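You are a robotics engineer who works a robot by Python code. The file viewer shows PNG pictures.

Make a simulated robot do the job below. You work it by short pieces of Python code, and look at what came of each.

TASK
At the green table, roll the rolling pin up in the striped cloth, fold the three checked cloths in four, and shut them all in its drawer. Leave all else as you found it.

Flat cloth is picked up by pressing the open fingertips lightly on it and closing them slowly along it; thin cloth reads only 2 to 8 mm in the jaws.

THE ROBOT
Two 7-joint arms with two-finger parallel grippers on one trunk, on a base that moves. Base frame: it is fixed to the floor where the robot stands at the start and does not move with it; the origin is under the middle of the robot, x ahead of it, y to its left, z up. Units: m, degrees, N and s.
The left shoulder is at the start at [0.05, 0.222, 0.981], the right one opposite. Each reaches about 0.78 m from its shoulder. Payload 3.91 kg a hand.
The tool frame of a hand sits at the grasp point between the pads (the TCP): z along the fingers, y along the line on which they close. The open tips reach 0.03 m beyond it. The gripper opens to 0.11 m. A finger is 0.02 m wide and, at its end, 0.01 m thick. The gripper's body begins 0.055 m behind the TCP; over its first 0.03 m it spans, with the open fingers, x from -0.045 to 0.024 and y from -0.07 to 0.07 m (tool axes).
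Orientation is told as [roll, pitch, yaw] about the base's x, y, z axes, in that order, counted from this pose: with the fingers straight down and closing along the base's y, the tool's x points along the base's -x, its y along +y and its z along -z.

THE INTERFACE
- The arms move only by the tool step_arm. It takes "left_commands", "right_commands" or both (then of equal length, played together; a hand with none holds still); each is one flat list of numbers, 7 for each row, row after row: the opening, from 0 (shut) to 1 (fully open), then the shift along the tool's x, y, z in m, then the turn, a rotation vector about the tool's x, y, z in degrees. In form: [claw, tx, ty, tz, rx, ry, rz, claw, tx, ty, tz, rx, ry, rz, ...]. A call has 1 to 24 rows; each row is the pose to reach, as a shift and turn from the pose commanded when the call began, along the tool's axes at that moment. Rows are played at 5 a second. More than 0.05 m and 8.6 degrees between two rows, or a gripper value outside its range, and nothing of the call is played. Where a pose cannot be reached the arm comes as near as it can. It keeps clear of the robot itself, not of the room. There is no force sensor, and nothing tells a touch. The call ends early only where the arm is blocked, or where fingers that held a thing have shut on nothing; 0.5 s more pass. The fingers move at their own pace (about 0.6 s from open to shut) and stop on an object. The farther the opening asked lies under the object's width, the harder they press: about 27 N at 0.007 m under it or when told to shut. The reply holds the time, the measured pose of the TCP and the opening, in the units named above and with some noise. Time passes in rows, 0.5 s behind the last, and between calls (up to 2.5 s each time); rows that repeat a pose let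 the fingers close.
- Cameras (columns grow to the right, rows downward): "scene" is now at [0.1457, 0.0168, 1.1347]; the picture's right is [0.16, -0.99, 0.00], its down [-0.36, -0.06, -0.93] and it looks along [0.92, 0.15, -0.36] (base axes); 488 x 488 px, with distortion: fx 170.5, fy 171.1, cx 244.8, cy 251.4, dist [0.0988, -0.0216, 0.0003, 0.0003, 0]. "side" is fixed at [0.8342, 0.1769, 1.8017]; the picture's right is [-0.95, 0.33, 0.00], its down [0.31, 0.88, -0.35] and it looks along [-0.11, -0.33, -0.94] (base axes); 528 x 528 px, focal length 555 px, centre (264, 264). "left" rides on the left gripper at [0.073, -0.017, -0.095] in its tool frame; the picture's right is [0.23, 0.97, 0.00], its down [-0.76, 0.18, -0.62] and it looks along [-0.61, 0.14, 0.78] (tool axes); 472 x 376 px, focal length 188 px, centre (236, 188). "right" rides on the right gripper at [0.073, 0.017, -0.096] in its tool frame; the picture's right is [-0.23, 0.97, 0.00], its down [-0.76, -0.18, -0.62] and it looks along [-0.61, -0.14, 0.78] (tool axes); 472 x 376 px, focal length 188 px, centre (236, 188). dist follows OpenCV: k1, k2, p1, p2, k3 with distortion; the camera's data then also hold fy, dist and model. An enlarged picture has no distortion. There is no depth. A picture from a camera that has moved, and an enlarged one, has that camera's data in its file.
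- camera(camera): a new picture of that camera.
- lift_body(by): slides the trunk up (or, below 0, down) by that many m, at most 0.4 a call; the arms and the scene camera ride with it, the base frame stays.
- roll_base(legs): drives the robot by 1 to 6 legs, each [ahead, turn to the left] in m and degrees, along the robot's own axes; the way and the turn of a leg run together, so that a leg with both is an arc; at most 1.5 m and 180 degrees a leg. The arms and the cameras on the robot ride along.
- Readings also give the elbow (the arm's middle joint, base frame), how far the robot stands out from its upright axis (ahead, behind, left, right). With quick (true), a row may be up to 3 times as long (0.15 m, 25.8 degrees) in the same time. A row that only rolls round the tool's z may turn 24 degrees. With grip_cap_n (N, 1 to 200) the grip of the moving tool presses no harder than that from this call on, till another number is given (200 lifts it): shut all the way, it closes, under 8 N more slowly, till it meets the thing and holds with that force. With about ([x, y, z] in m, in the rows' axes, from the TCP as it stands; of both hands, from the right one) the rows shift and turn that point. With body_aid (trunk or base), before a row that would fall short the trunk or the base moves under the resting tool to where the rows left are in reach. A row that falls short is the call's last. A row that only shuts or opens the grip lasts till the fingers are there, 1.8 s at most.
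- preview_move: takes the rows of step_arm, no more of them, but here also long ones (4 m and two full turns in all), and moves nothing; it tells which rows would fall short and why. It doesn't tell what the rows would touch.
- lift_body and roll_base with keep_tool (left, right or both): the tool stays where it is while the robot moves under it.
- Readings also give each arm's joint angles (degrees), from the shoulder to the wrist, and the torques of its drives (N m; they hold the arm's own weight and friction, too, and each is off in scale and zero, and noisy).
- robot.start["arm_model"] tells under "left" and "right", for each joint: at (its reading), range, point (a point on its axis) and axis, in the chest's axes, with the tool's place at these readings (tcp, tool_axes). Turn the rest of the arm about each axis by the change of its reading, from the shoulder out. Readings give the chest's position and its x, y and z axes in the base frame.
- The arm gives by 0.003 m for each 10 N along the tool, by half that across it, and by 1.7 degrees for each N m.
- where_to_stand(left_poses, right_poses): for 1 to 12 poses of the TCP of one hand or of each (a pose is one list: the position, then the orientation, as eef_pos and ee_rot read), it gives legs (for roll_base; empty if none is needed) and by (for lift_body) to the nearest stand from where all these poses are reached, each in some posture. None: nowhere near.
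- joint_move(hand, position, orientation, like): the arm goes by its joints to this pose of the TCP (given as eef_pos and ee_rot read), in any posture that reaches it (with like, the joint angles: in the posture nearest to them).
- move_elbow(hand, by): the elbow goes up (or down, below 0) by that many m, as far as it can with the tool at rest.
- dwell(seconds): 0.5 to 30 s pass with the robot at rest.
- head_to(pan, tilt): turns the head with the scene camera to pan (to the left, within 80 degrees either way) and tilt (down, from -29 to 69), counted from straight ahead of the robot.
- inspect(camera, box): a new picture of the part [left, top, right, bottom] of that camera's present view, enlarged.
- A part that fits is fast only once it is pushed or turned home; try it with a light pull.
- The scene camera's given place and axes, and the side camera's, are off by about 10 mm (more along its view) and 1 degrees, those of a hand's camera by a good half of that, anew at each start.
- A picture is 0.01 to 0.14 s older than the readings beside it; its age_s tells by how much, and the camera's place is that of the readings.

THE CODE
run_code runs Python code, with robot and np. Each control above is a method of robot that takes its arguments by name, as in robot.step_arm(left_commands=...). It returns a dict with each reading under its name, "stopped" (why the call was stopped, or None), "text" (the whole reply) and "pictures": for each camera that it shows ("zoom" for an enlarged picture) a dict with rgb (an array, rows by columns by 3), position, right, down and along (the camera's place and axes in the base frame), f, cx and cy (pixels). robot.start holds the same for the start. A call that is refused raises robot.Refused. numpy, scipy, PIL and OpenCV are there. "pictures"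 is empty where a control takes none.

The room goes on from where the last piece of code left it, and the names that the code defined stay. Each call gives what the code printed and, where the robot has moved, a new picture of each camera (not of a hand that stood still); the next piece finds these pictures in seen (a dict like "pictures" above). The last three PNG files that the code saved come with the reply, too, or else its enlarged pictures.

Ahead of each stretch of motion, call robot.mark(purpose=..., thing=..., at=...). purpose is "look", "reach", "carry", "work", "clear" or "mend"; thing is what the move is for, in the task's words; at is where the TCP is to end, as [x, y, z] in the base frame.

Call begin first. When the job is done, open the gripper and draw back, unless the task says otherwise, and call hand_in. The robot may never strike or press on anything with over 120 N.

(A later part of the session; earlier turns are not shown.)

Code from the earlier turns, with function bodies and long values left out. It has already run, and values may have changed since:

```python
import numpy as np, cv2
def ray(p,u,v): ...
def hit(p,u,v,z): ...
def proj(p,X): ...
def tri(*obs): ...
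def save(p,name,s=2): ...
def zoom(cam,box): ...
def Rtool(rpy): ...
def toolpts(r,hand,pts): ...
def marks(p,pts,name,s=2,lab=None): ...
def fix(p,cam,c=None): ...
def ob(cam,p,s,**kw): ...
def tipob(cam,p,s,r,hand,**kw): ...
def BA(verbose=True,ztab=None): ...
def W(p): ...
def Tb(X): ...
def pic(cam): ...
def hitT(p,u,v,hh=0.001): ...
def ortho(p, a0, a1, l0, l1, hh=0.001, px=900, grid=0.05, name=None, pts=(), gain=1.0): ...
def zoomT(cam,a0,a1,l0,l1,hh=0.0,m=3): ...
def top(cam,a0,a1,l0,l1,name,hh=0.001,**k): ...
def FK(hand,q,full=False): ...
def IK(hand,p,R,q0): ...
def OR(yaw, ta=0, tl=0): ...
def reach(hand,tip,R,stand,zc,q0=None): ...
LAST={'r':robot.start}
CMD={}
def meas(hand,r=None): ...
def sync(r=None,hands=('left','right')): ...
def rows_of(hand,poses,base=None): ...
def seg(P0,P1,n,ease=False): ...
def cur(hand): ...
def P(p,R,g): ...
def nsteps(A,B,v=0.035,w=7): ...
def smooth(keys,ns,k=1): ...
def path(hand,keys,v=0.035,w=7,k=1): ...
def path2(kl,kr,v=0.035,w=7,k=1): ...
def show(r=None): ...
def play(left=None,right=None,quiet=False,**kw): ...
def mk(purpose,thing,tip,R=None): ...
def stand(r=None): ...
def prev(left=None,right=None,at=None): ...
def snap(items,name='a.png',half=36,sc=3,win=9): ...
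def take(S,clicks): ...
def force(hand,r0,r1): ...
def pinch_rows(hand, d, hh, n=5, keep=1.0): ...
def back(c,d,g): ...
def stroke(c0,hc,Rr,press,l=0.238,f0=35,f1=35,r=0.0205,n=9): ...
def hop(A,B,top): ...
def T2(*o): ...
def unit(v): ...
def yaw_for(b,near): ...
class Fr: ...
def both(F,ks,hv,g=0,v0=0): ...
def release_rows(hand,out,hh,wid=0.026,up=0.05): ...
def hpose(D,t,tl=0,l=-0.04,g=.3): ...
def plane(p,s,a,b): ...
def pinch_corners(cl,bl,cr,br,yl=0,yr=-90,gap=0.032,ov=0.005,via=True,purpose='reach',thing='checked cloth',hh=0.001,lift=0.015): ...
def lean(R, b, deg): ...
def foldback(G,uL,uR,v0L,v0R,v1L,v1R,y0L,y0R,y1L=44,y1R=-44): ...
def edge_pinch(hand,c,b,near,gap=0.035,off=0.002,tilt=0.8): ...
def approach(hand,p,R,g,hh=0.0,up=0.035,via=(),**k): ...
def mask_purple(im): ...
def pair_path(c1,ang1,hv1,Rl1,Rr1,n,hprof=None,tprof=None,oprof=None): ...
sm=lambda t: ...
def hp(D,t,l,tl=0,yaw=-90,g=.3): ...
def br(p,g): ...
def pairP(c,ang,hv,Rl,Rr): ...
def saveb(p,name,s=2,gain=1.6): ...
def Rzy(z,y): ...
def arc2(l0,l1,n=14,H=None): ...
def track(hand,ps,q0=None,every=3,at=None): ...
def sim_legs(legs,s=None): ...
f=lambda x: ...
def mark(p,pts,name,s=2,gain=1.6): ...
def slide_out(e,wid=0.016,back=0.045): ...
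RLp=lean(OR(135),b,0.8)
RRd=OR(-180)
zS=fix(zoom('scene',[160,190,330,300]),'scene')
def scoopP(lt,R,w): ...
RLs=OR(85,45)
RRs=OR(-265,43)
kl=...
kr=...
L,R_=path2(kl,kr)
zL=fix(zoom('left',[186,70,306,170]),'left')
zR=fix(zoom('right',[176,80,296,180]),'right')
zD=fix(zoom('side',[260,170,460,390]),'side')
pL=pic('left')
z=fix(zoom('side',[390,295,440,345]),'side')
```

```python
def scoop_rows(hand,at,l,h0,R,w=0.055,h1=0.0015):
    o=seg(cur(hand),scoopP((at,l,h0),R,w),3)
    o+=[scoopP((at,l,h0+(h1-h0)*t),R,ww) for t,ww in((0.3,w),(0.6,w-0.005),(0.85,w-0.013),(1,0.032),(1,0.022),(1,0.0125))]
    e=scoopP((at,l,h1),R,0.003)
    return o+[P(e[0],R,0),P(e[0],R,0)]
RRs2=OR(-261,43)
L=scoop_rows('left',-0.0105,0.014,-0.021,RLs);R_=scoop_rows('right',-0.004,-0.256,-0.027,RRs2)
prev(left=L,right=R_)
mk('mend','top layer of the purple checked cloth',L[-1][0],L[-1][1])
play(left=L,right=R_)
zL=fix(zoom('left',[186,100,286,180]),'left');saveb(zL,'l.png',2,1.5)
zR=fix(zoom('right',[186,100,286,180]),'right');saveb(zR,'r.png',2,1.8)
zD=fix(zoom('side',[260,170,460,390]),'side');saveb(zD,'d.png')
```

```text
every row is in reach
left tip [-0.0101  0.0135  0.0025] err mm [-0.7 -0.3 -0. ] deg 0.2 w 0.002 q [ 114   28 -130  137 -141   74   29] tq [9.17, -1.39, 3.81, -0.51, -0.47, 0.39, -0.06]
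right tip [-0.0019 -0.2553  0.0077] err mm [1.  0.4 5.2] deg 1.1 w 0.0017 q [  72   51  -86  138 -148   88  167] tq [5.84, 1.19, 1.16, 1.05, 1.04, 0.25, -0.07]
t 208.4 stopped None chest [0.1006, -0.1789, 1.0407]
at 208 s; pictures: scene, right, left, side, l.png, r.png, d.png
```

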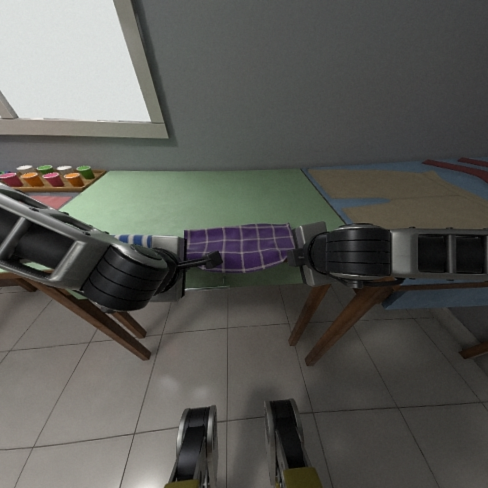

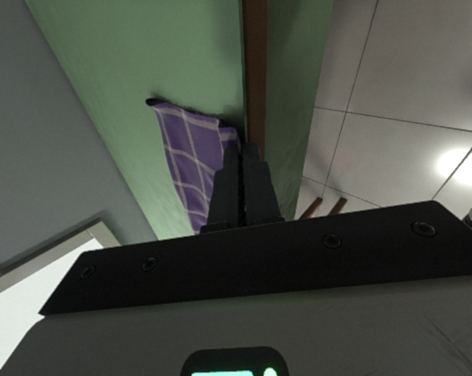

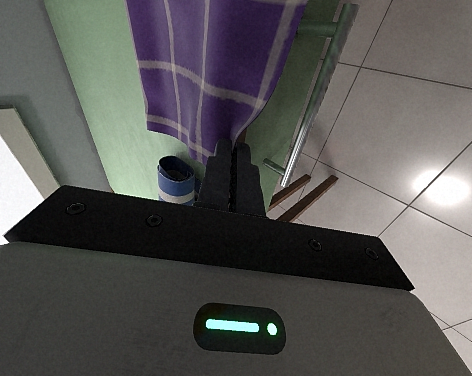

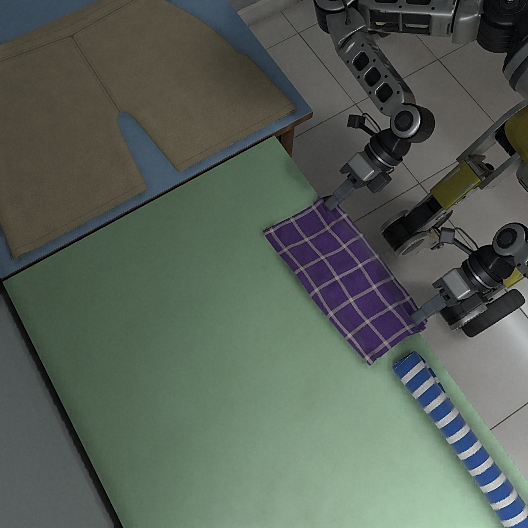

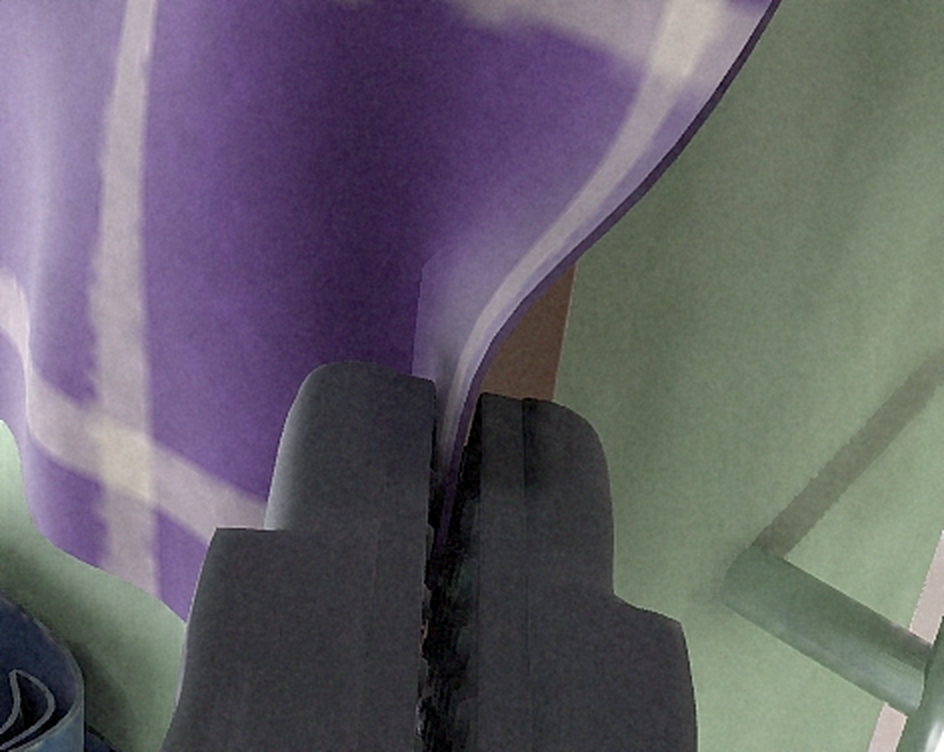

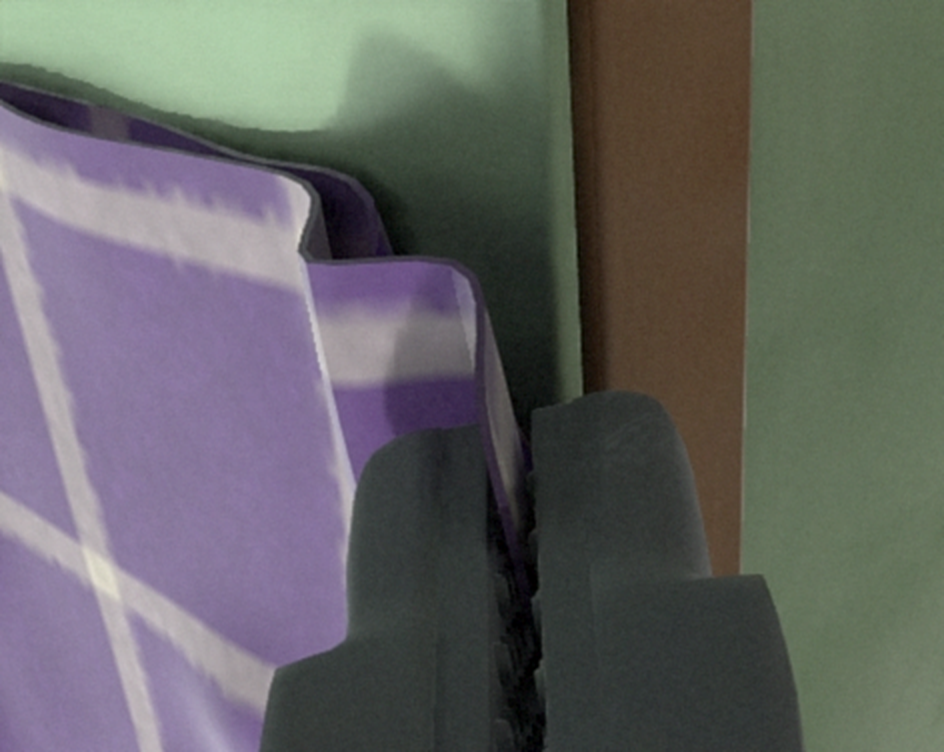

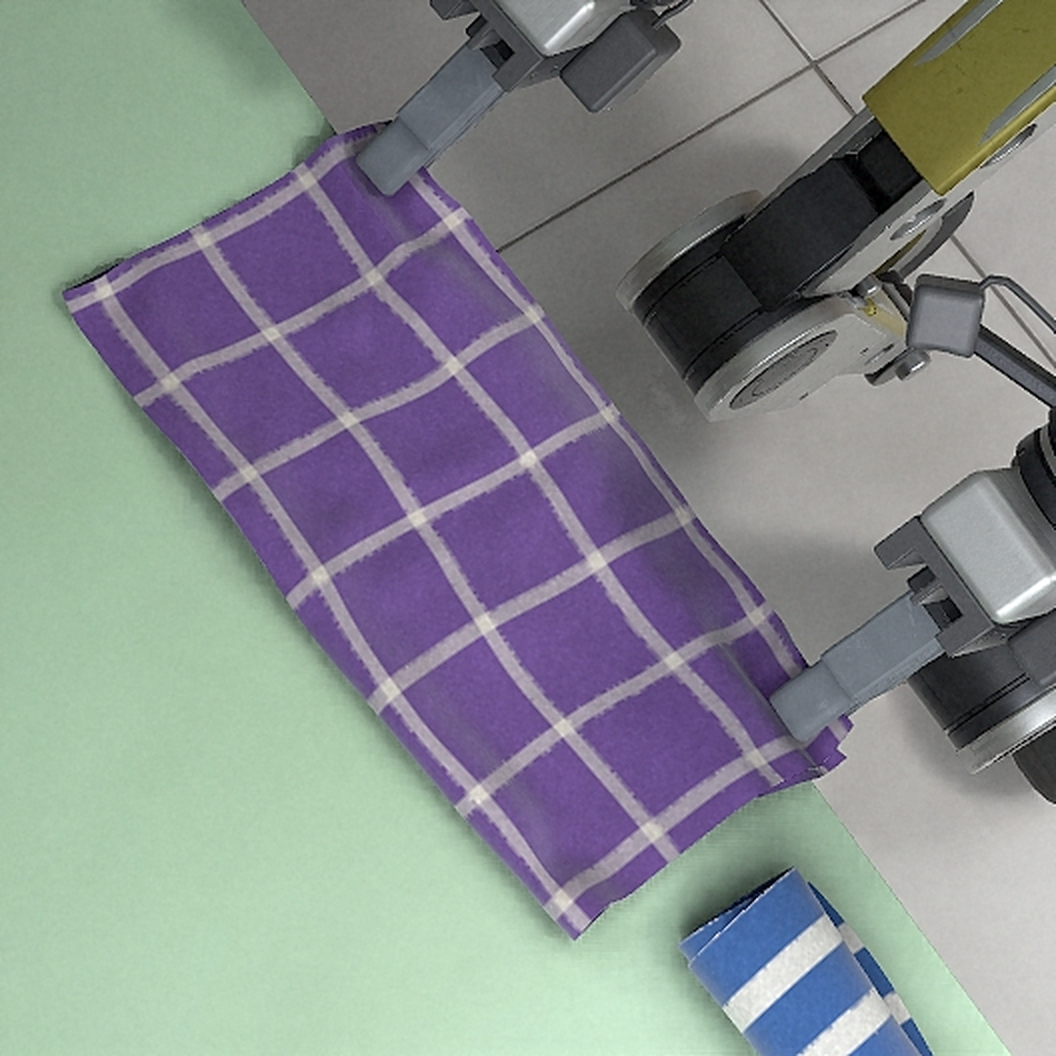

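```python
ks=[(-0.006,0.022,44),(0.018,0.045,41),(0.048,0.075,37),(0.08,0.10,33),(0.115,0.12,29),(0.15,0.128,26)]
n=len(ks)-1
L=[P((u-0.003,0.013,h),OR(85-8*i/n,t),0) for i,(u,h,t) in enumerate(ks)]
R_=[P((u+0.006,-0.255,h),OR(-261+4*i/n,t-2),0) for i,(u,h,t) in enumerate(ks)]
mk('mend','top layer of the purple checked cloth',L[-1][0],L[-1][1])
play(left=L,right=R_)
zS=fix(zoom('scene',[160,170,330,300]),'scene');saveb(zS,'s.png')
zD=fix(zoom('side',[260,170,460,390]),'side');saveb(zD,'d.png')
```

```text
left tip [0.1467 0.0127 0.1281] err mm [-0.3 -0.3  0.1] deg 0.3 w 0.002 q [ 122   24 -118   85  -82   66  -45] tq [13.02, -0.73, 4.7, -2.08, -0.36, -0.49, -0.04]
right tip [ 0.1547 -0.2541  0.1284] err mm [-1.3  0.9  0.4] deg 0.3 w 0.0017 q [  92   30  -73   82 -109   92  125] tq [14.75, 0.2, 5.42, 0.15, -0.3, -0.29, 0.08]
t 210.2 stopped None chest [0.1008, -0.179, 1.0417]
at 211 s; pictures: scene, right, left, side, s.png, d.png
```

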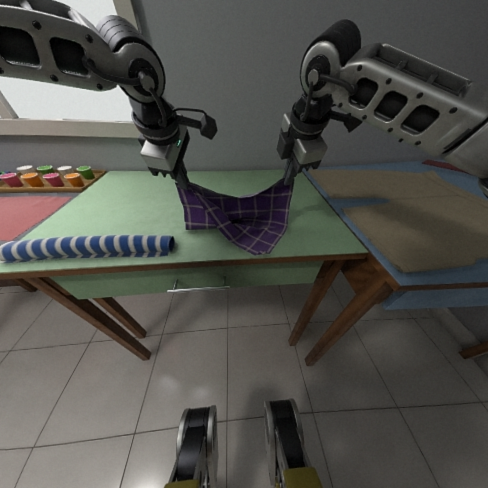

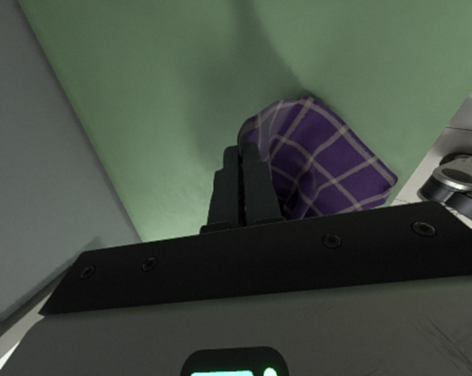

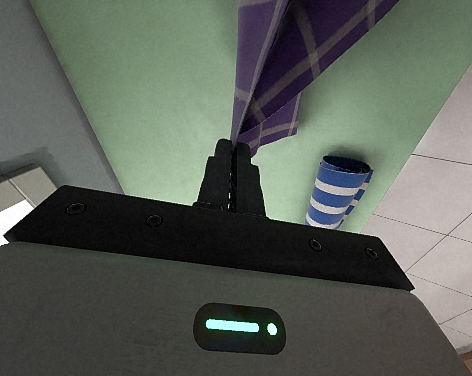

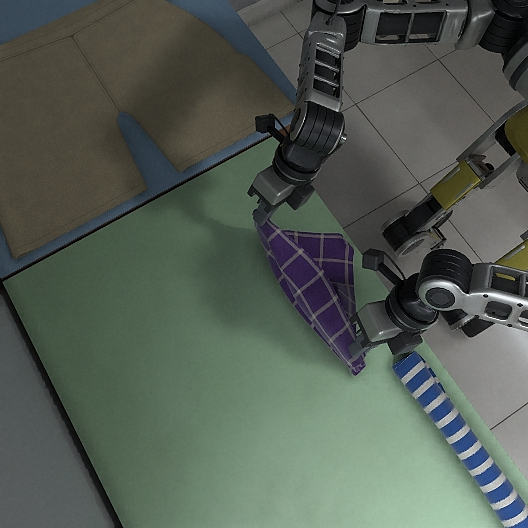

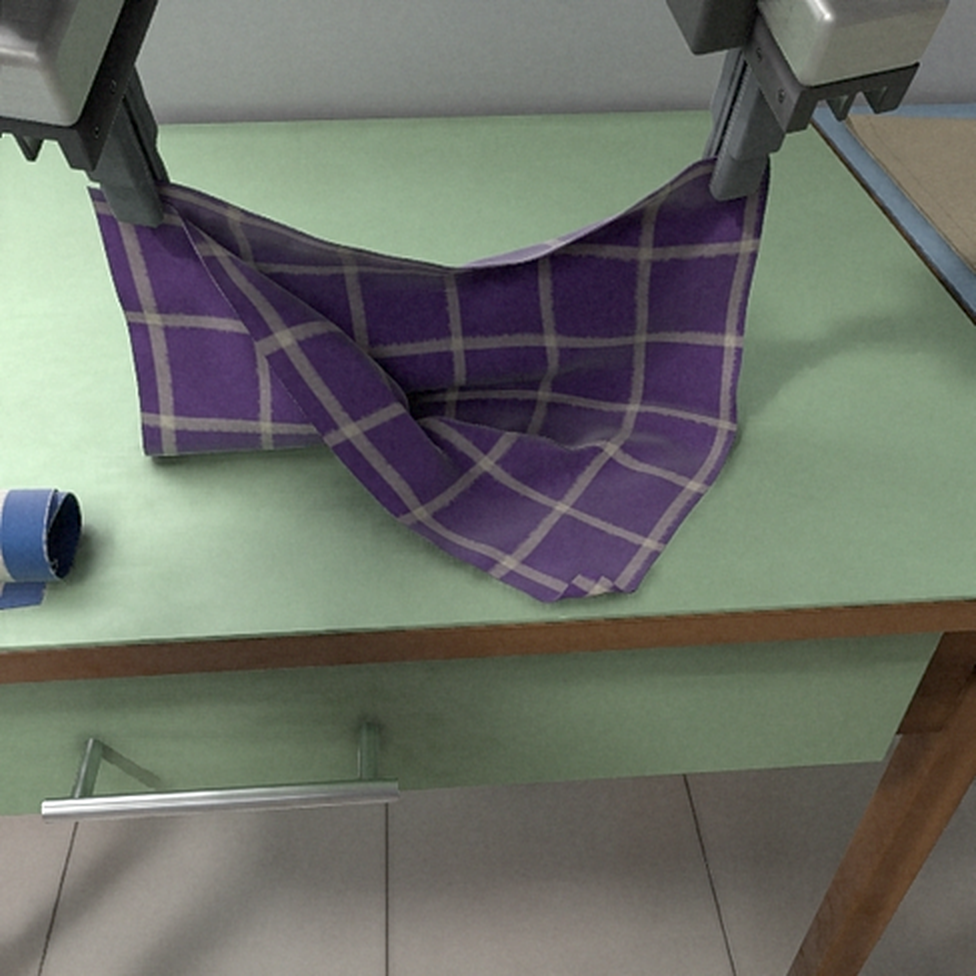

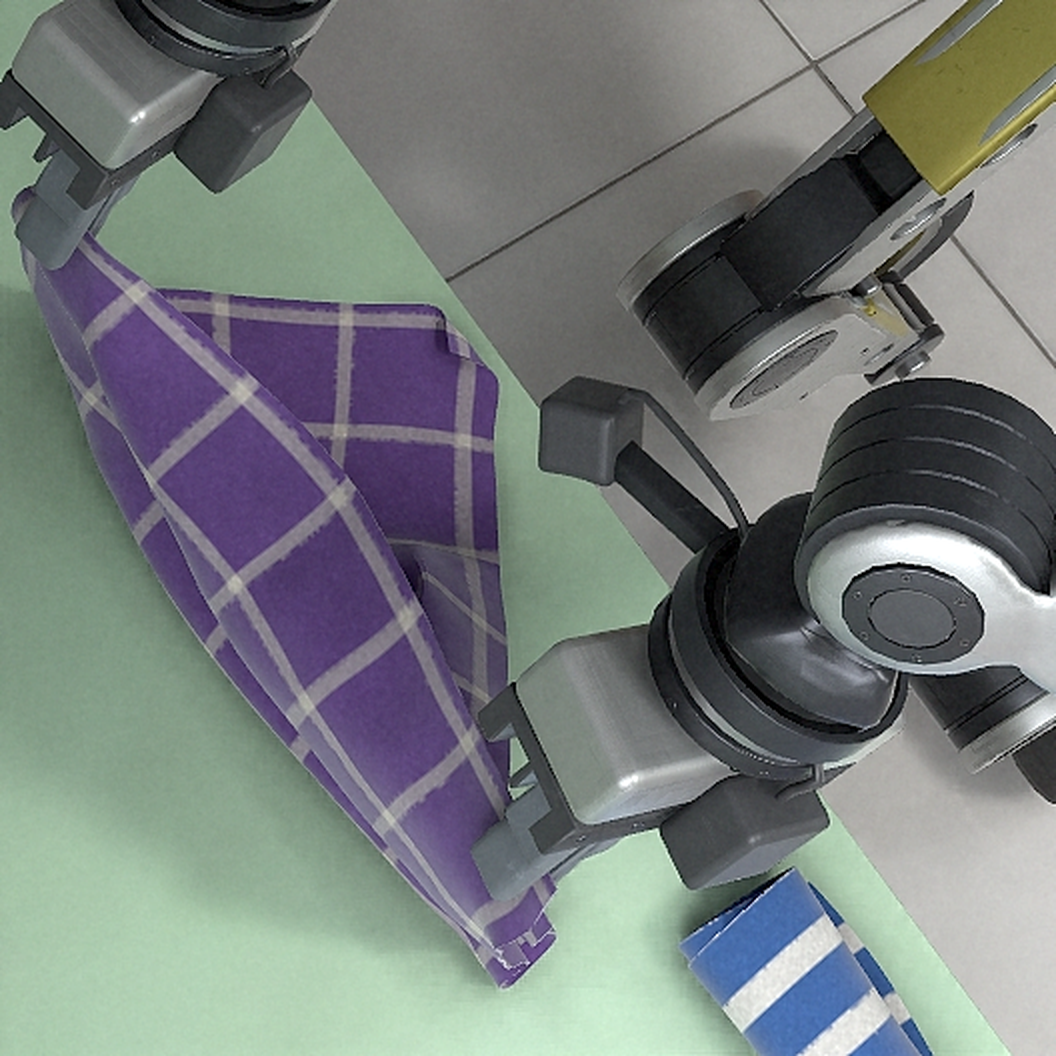

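```python
pr=cur('right')
for yaw,l,tl in[(-270,-0.06,0),(-270,-0.06,12),(-90,-0.06,0),(-90,-0.06,12)]:
    ks=[P((0.05,-0.2,0.10),OR((yaw-257)/2,25),0.3),P(hp(0,38,l,tl,yaw)[0]+[-0.04,0,0.06],OR(yaw,38,tl),0.3)]+[hp(D,t,l,tl,yaw) for D,t in[(0,38),(0.06,20),(0.12,0),(0.2,0),(0.26,0),(0.28,-5)]]
    print(yaw,l,tl);prev(right=ks)
    track('right',path('right',ks),every=8)
```

```text
-270 -0.06 0
right hand would fall short: row 2, 3, 5, 6, 7, 8 (row 2: joint 5, 6, 7 at its end (1 is at the shoulder); short by 0.012 m and 1.0 degrees; the last pose is in reach with the trunk moved by -0.1 m; with body_aid the robot looks for a place from which the rows are in reach)
0 [  91.   32.  -73.   90. -109.   94.  133.] 0.0 elbow [-0.124 -0.463  0.235] wrist [ 0.039 -0.241  0.322]
8 [  59.   13.  -72.  120. -150.  113.  171.] 0.0 elbow [-0.131 -0.37   0.077] wrist [-0.148 -0.1    0.18 ]
10 [  50.    6.  -76.  116. -163.  112.  171.] 9.6 elbow [-0.153 -0.337  0.038] wrist [-0.174 -0.067  0.137]
11 [  50.    7.  -78.  113. -163.  108.  171.] 13.0 elbow [-0.155 -0.339  0.036] wrist [-0.165 -0.063  0.12 ]
12 [  50.    8.  -79.  109. -163.  103.  171.] 13.9 elbow [-0.155 -0.344  0.036] wrist [-0.151 -0.063  0.1  ]
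13 [  50.    8.  -80.  107. -163.  100.  171.] 15.8 elbow [-0.157 -0.347  0.035] wrist [-0.144 -0.063  0.086]
14 [  47.    7.  -78.  107. -163.  103.  171.] 3.0 elbow [-0.167 -0.342  0.023] wrist [-0.149 -0.061  0.086]
16 [  44.    6.  -74.  109. -154.  109.  171.] 0.0 elbow [-0.175 -0.333  0.013] wrist [-0.152 -0.06   0.103]
19 [  40.    4.  -67.  108. -136.  114.  171.] 8.4 elbow [-0.187 -0.327  0.002] wrist [-0.137 -0.065  0.112]
20 [  37.    5.  -68.  113. -139.  114.  171.] 18.0 elbow [-0.202 -0.331 -0.011] wrist [-0.158 -0.071  0.107]
21 [  32.    6.  -68.  117. -142.  114.  171.] 27.2 elbow [-0.221 -0.335 -0.025] wrist [-0.183 -0.078  0.102]
22 [  27.    6.  -69.  121. -147.  114.  171.] 35.5 elbow [-0.245 -0.338 -0.038] wrist [-0.21  -0.085  0.096]
23 [  21.    7.  -71.  126. -153.  114.  171.] 42.7 elbow [-0.274 -0.341 -0.052] wrist [-0.24  -0.092  0.091]
24 [  15.    7.  -73.  129. -159.  114.  171.] 47.9 elbow [-0.305 -0.342 -0.062] wrist [-0.271 -0.097  0.086]
25 [  12.    8.  -72.  130. -157.  114.  171.] 51.9 elbow [-0.321 -0.343 -0.067] wrist [-0.276 -0.1    0.082]
-270 -0.06 12
right hand would fall short: row 2, 3, 7, 8 (row 2: joint 5, 7 at its end (1 is at the shoulder); short by 0.013 m and 1.0 degrees; the last pose is in reach with the trunk moved by -0.1 m; with body_aid the robot looks for a place from which the rows are in reach)
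0 [  91.   32.  -73.   90. -109.   94.  133.] 0.0 elbow [-0.124 -0.463  0.235] wrist [ 0.039 -0.241  0.322]
8 [  56.   18.  -70.  124. -149.  104.  171.] 0.0 elbow [-0.142 -0.397  0.069] wrist [-0.147 -0.13   0.178]
10 [  46.   14.  -73.  123. -163.  100.  171.] 9.2 elbow [-0.171 -0.376  0.024] wrist [-0.173 -0.109  0.133]
11 [  46.   14.  -74.  120. -163.   96.  171.] 12.7 elbow [-0.172 -0.378  0.023] wrist [-0.163 -0.105  0.115]
12 [  46.   15.  -76.  116. -163.   91.  171.] 13.5 elbow [-0.173 -0.384  0.024] wrist [-0.149 -0.105  0.096]
13 [  46.   16.  -77.  113. -163.   88.  171.] 15.5 elbow [-0.174 -0.386  0.024] wrist [-0.143 -0.105  0.082]
16 [  41.   14.  -71.  116. -152.   97.  171.] 0.0 elbow [-0.187 -0.375  0.008] wrist [-0.151 -0.103  0.099]
22 [  21.    7.  -65.  127. -149.  114.  171.] 4.4 elbow [-0.269 -0.343 -0.05 ] wrist [-0.219 -0.107  0.108]
23 [  16.    8.  -67.  131. -154.  114.  171.] 10.3 elbow [-0.295 -0.345 -0.059] wrist [-0.248 -0.112  0.104]
24 [  11.    8.  -70.  134. -160.  114.  171.] 14.5 elbow [-0.32  -0.346 -0.066] wrist [-0.276 -0.115  0.101]
25 [   8.    8.  -69.  135. -157.  114.  171.] 18.3 elbow [-0.336 -0.347 -0.069] wrist [-0.28  -0.118  0.097]
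-90 -0.06 0
right hand would fall short: row 8 (row 8: the arm would meet the robot's body; short by 0.021 m and 5.0 degrees; the last pose is in reach with the trunk moved by -0.1 m; with body_aid the robot looks for a place from which the rows are in reach)
0 [  92.   31.  -74.   84. -109.   92.  120.] 0.0 elbow [-0.122 -0.459  0.241] wrist [ 0.057 -0.25   0.327]
8 [  94.   34.  -79.  103. -107.   93.   82.] 0.0 elbow [-0.129 -0.472  0.246] wrist [-0.016 -0.213  0.307]
16 [  94.   24.  -92.  117. -116.   92.   54.] 0.0 elbow [-0.107 -0.426  0.243] wrist [-0.1   -0.137  0.236]
24 [  92.    2. -111.  117. -131.   89.   32.] 0.0 elbow [-0.088 -0.316  0.229] wrist [-0.184 -0.063  0.129]
32 [  84.    6. -106.  109. -108.   78.   16.] 0.0 elbow [-0.09  -0.335  0.186] wrist [-0.144 -0.06   0.115]
39 [  75.   -4. -107.  126. -108.   82.   42.] 0.0 elbow [-0.101 -0.285  0.144] wrist [-0.281 -0.06   0.115]
-90 -0.06 12
right hand would fall short: row 8 (row 8: the arm would meet the robot's body; short by 0.021 m and 5.0 degrees; the last pose is in reach with the trunk moved by -0.1 m; with body_aid the robot looks for a place from which the rows are in reach)
0 [  92.   31.  -74.   84. -109.   92.  120.] 0.0 elbow [-0.122 -0.459  0.241] wrist [ 0.057 -0.25   0.327]
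8 [  94.   34.  -79.  103. -107.   93.   82.] 0.0 elbow [-0.129 -0.472  0.246] wrist [-0.016 -0.213  0.307]
16 [  93.   26.  -92.  121. -121.   88.   55.] 0.0 elbow [-0.111 -0.438  0.235] wrist [-0.112 -0.149  0.226]
24 [  88.   10. -113.  120. -145.   78.   34.] 0.0 elbow [-0.09  -0.358  0.207] wrist [-0.175 -0.101  0.107]
32 [  84.   14. -107.  115. -107.   64.   14.] 0.0 elbow [-0.096 -0.38   0.185] wrist [-0.141 -0.104  0.111]
38 [  75.    4. -110.  134. -120.   73.   44.] 0.0 elbow [-0.099 -0.326  0.142] wrist [-0.281 -0.104  0.111]
at 211 s; pictures: scene, side
```

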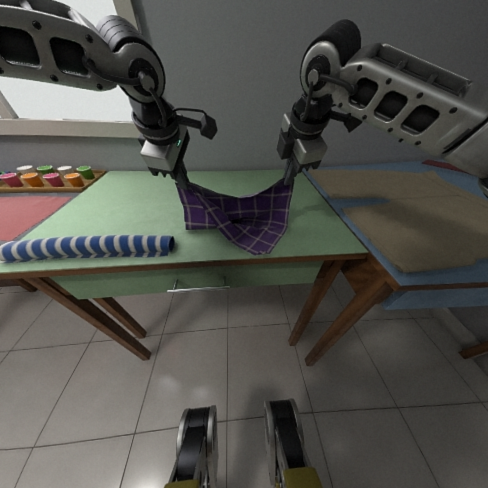

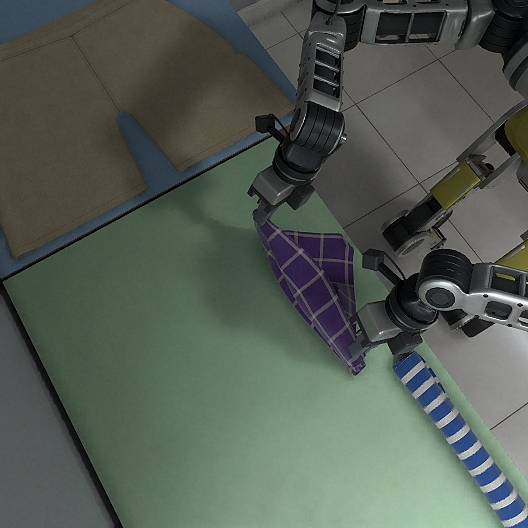

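```python
lh=-0.04
pull=[(0,42),(0.05,28),(0.10,16),(0.15,10),(0.2,8),(0.26,6)]
H0=hp(0,42,lh,8,-90)
kr=[P(cur('right')[0],cur('right')[1],0.2),P((0.11,-0.265,0.155),OR(-235,24),0.3),P((-0.04,-0.18,0.08),OR(-150,32,4),0.3),P(H0[0]-0.06*H0[1][:,2]+[-0.015,0,0],H0[1],0.3),P(H0[0]-0.03*H0[1][:,2],H0[1],0.3)]
kl=[P((0.147,0.013,0.135),OR(77,26),0),P((0.135,0.0,0.22),OR(90,22),0),P((0.11,-0.015,0.36),OR(165,17),0),P((0.10,-0.02,0.385),OR(245,15),0),P((0.10,-0.02,0.385),OR(255,15),0)]
L,R_=path2(kl,kr);print(len(L))
prev(left=L[:20],right=R_[:20]);track('left',L,every=8)
prev(right=[kr[2],kr[3]]+[hp(D,t,lh,8,-90) for D,t in pull])
```

```text
32
every row is in reach
0 [ 123.   24. -117.   84.  -81.   66.  -46.] 0.0 elbow [-0.143  0.225  0.367] wrist [0.05  0.012 0.336]
8 [ 132.   15. -113.   65.  -65.   85.  -22.] 0.0 elbow [-0.16   0.182  0.412] wrist [ 0.05  -0.007  0.469]
16 [ 136.    5. -114.   41.  -56.   99.   12.] 0.0 elbow [-0.172  0.126  0.434] wrist [ 0.046 -0.015  0.559]
24 [ 137.   -2. -119.   27.  -51.  105.   59.] 0.0 elbow [-0.174  0.092  0.434] wrist [ 0.044 -0.019  0.586]
31 [ 136.   -7. -122.   18.  -48.  110.   98.] 0.0 elbow [-0.172  0.07   0.427] wrist [ 0.043 -0.02   0.597]
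right hand would fall short: row 8 (row 8: the arm would meet the robot's body; short by 0.016 m and 1.0 degrees; no clear posture reaches the last pose from here; it does with the base -0.1 m ahead and 0.0 to the left; it does with the tool turned by [-3.0, 14.0, 2.0] degrees about the base axes; with body_aid the robot looks for a place from which the rows are in reach)
at 211 s; pictures: scene, side
```

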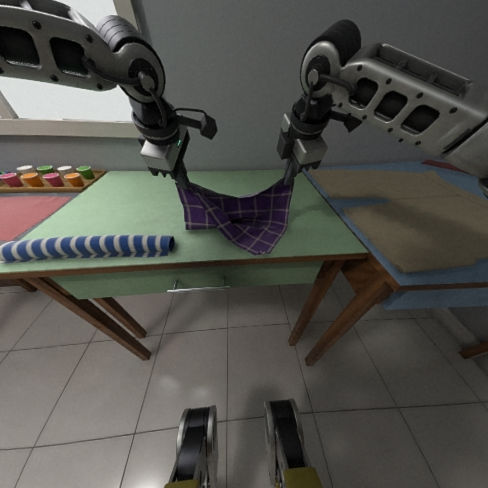

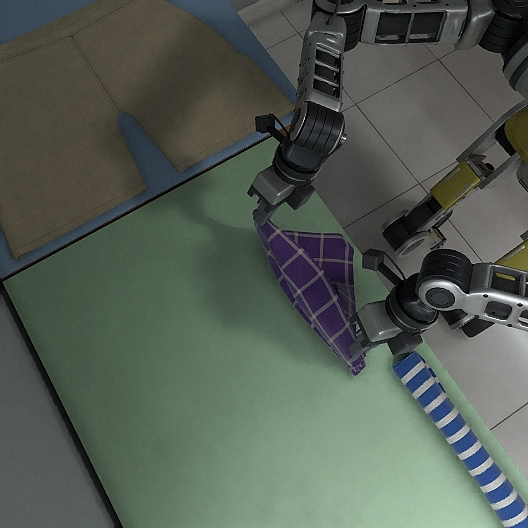

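```python
kl=[P((0.147,0.013,0.135),OR(77,26),0),P((0.13,0.0,0.22),OR(90,24),0),P((0.10,-0.015,0.35),OR(165,22),0),P((0.085,-0.02,0.375),OR(245,20),0),P((0.085,-0.02,0.375),OR(255,20),0)]
L,R_=path2(kl,kr)
mk('reach','drawer handle',H0[0],H0[1])
play(left=L,right=R_)
zR=fix(zoom('right',[156,70,316,200]),'right');mark(zR,[(-0.019,-0.085,-0.096),(-0.019,lh,-0.096),(-0.019,0.0,-0.096),(0,lh,0),(0,lh,-0.022),H0[0]+0.0165*H0[1][:,1],H0[0]-0.0165*H0[1][:,1]],'r.png')
zS=fix(zoom('scene',[140,40,340,260]),'scene');saveb(zS,'s.png')
```

```text
left tip [ 0.085  -0.02    0.3751] err mm [ 0.  -0.   0.1] deg 0.4 w 0.002 q [ 146    4 -125   48  -43   95  109] tq [10.65, 2.03, 1.53, -3.53, -0.25, -0.36, -0.12]
right tip [-0.0341 -0.0436 -0.0803] err mm [-0.4 -0.8 -0.5] deg 0.3 w 0.0326 q [  88    2 -117  114 -146   82   37] tq [12.24, -0.14, 5.01, 0.84, -0.59, 0.25, 0.12]
t 218.1 stopped None chest [0.101, -0.1791, 1.0419]
at 219 s; pictures: scene, right, left, side, r.png, s.png
```

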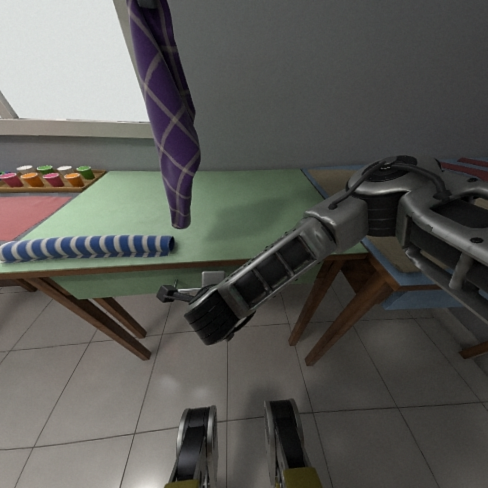

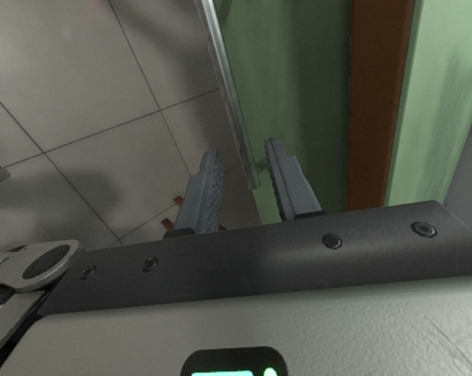

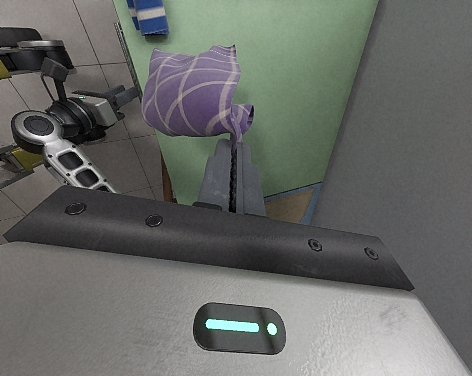

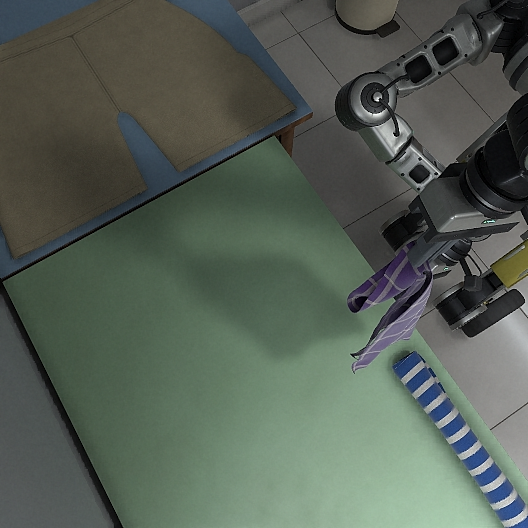

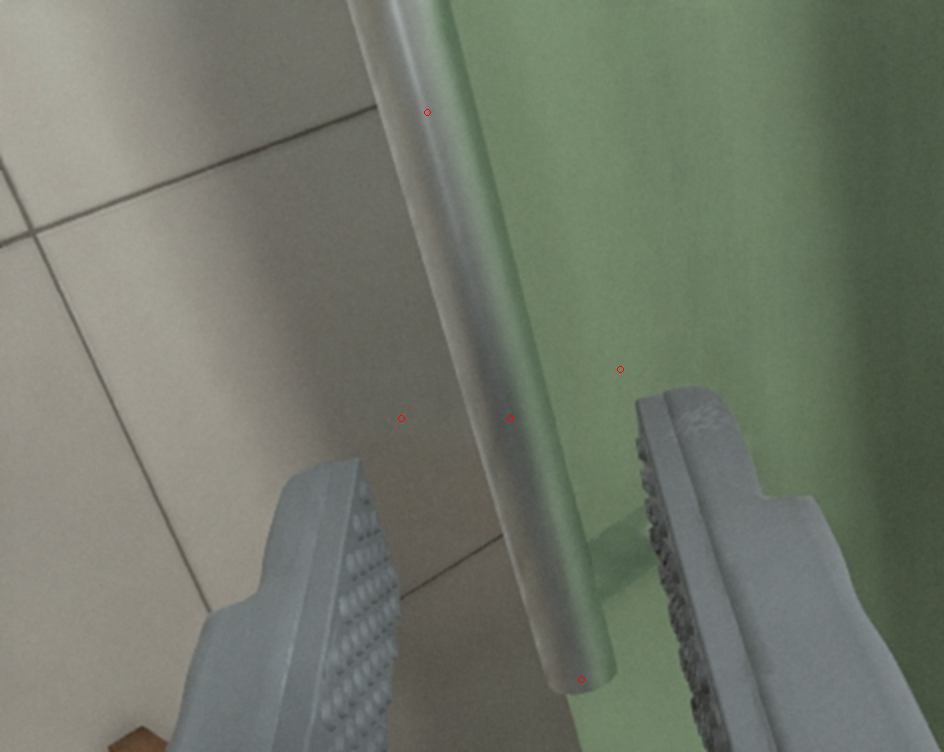

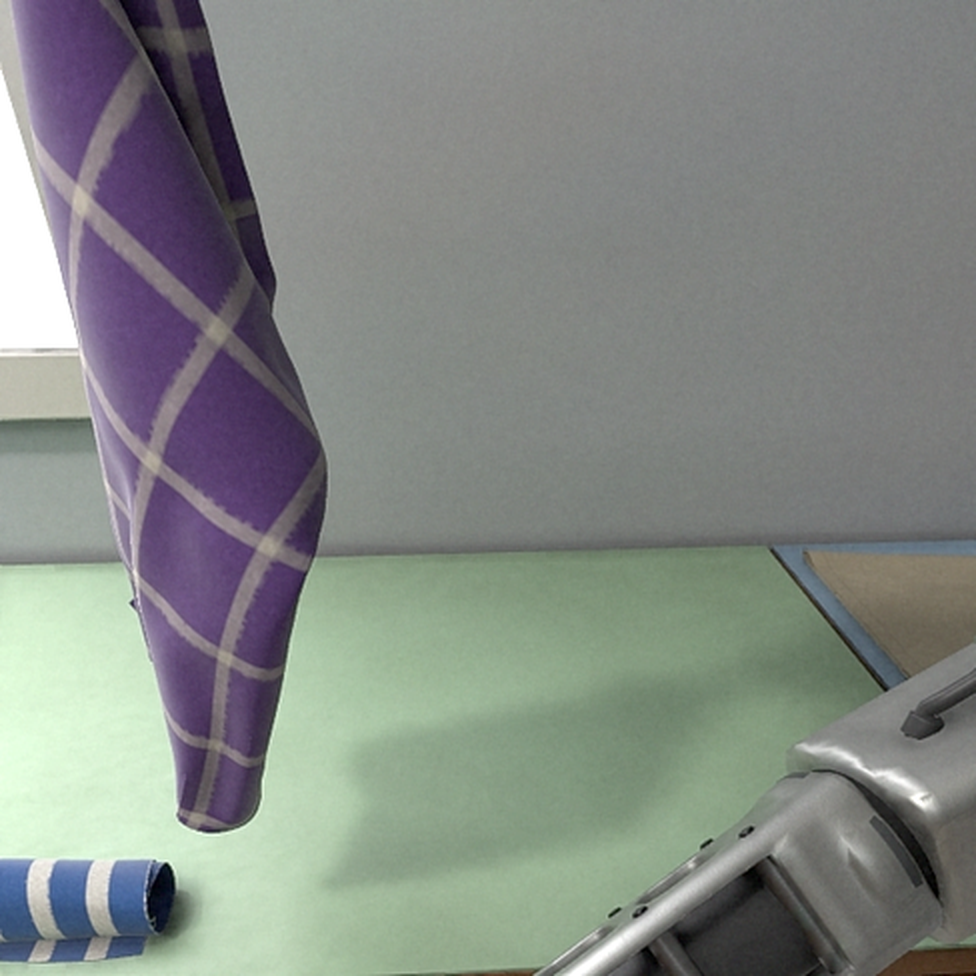

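```python
R_=seg(cur('right'),H0,3,True)+[P(H0[0],H0[1],0),P(H0[0],H0[1],0)]
play(right=R_)
r0=LAST['r']
def hpath(D0,D1,step=0.018,l=lh):
    Ds=np.linspace(D0,D1,int(np.ceil(abs(D1-D0)/step))+1)[1:]
    return [hp(D,np.interp(D,*zip(*pull)),l,8,-90,0) for D in Ds]
mk('work','drawer',hp(0.2,8,lh,8)[0])
play(right=hpath(0,0.02,0.007)+hpath(0.02,0.05,0.015))
print(force('right',r0,LAST['r']))
e=np.linalg.norm(meas('right')[0]-CMD['right'][0])
if e<0.006 and LAST['r']['right_grip_width']>0.005:
    play(right=hpath(0.05,0.2))
```

```text
left tip [ 0.0851 -0.02    0.3748] err mm [ 0.1 -0.  -0.2] deg 0.4 w 0.002 q [ 146    4 -125   48  -44   94  109] tq [10.84, 2.7, 1.55, -3.5, -0.2, -0.43, -0.07]
right tip [-0.0135 -0.0393 -0.1018] err mm [ 0.2 -0.3  0.1] deg 0.9 w 0.0122 q [  86    1 -120  108 -147   77   36] tq [10.61, -1.55, 4.42, 1.29, 0.12, -0.15, 0.43]
t 223.2 stopped None chest [0.101, -0.179, 1.0422]
left tip [ 0.0859 -0.0199  0.3743] err mm [ 0.9  0.1 -0.7] deg 0.4 w 0.002 q [ 146    4 -125   48  -44   94  109] tq [10.86, 2.85, 1.64, -3.33, -0.21, -0.46, -0.04]
right tip [-0.0557 -0.0395 -0.1015] err mm [ 9.5 -0.6  1.5] deg 1.7 w 0.0122 q [  87    4 -115  111 -134   74   30] tq [4.97, -3.36, 3.53, 6.89, 2.59, -1.25, 0.67]
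t 224.9 stopped None chest [0.1017, -0.1787, 1.0422]
[14.7528  3.9441  0.0942]
at 225 s; pictures: scene, right, side
```

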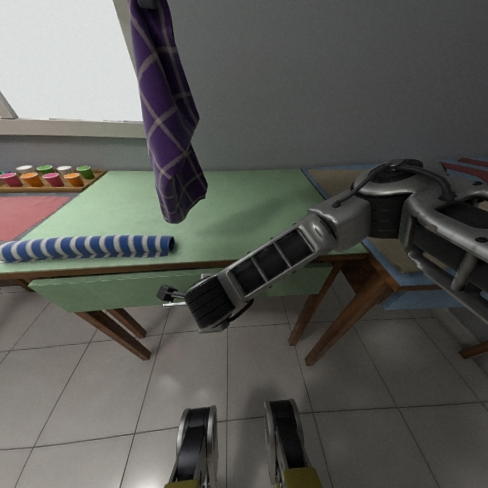

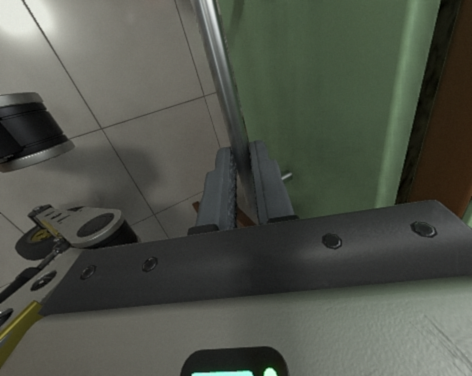

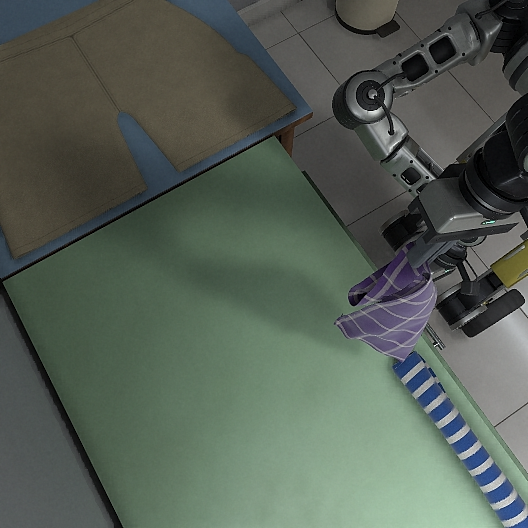

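```python
play(right=hpath(0.05,0.21));print(force('right',r0,LAST['r']))
zD=fix(zoom('side',[280,90,528,528]),'side');saveb(zD,'d.png')
```

```text
left tip [ 0.0858 -0.0203  0.3744] err mm [ 0.8 -0.3 -0.6] deg 0.4 w 0.002 q [ 146    4 -125   48  -44   95  109] tq [10.85, 2.56, 1.54, -3.55, -0.2, -0.4, -0.06]
right tip [-0.2197 -0.0402 -0.1003] err mm [ 8.3 -1.3  3.5] deg 1.9 w 0.0119 q [  82   -1 -110  125 -121   80   41] tq [1.92, -4.42, 2.43, 5.19, 2.52, -3.07, 0.44]
t 228.0 stopped None chest [0.1016, -0.179, 1.0417]
[15.396  -3.6145 13.1219]
at 228 s; pictures: scene, right, side, d.png
```

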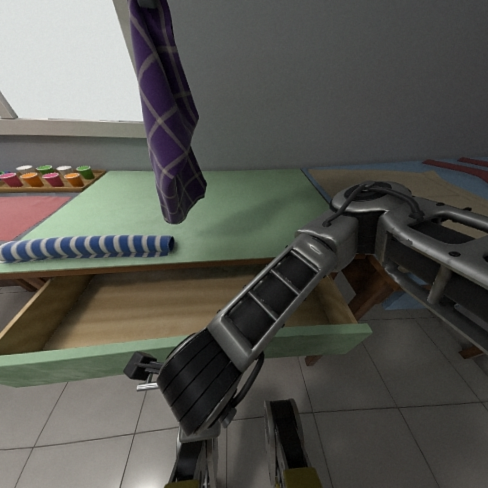

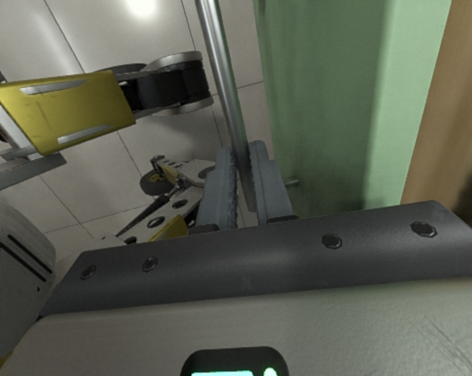

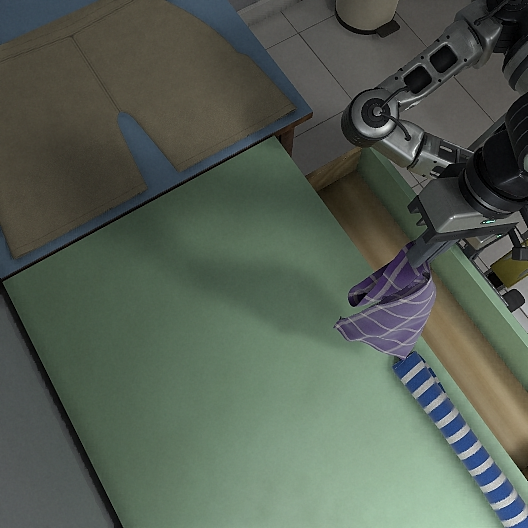

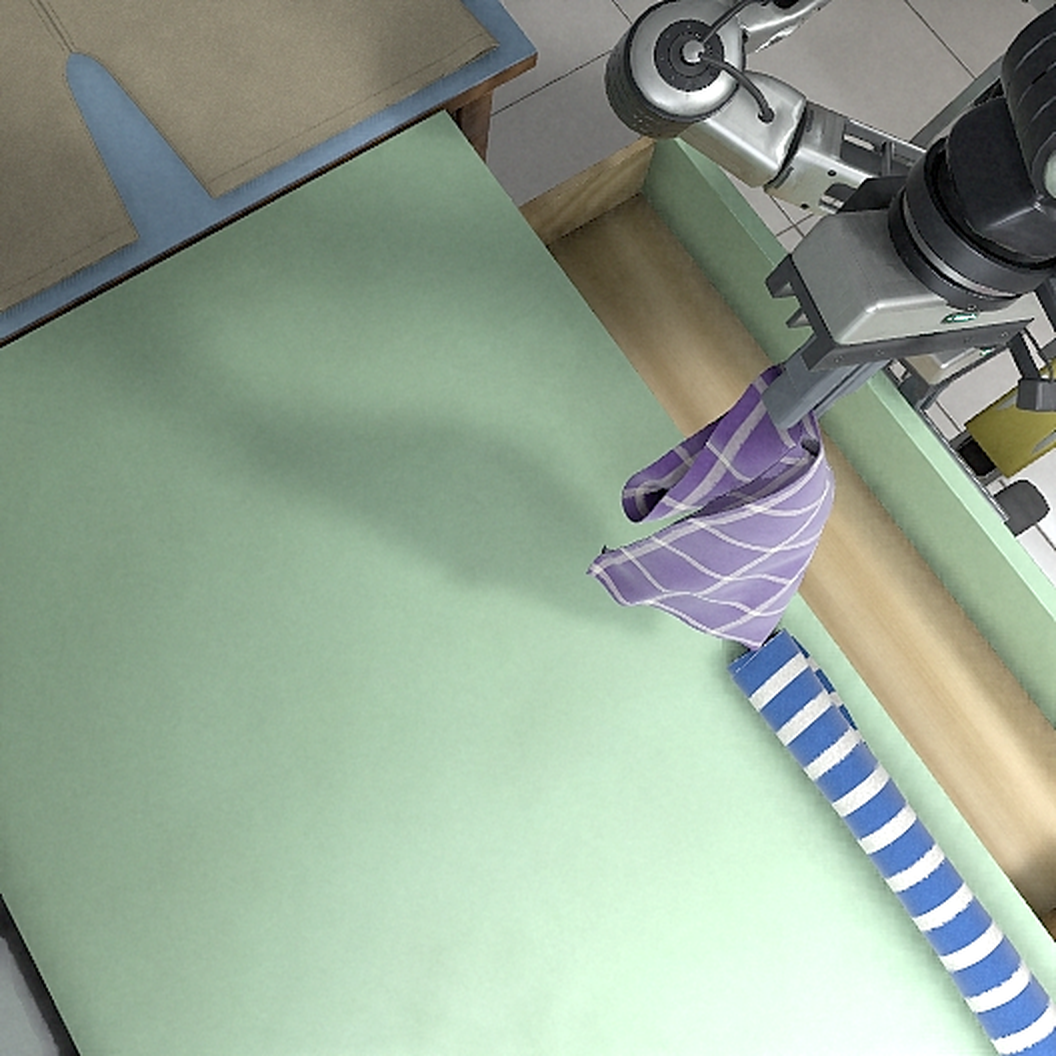

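```python
zS=fix(zoom('scene',[0,230,380,400]),'scene');saveb(zS,'s.png',2,2.0)
for uv in[(92,277),(50,345),(300,272),(330,322)]: print(uv,[hitT(pic('scene'),*uv,h) for h in(-0.14,)])
z=fix(zoom('scene',[0,250,190,370]),'scene');saveb(z,'s2.png',2,2.2)
z=fix(zoom('left',[0,0,472,376]),'left');saveb(z,'l.png',2,1.4)
```

```text
(92, 277) [array([ 0.0862,  0.3491, -0.14  ])]
(50, 345) [array([-0.1105,  0.3326, -0.14  ])]
(300, 272) [array([ 0.0553, -0.3238, -0.14  ])]
(330, 322) [array([-0.1131, -0.3503, -0.14  ])]
at 228 s; pictures: s.png, s2.png, l.png
```

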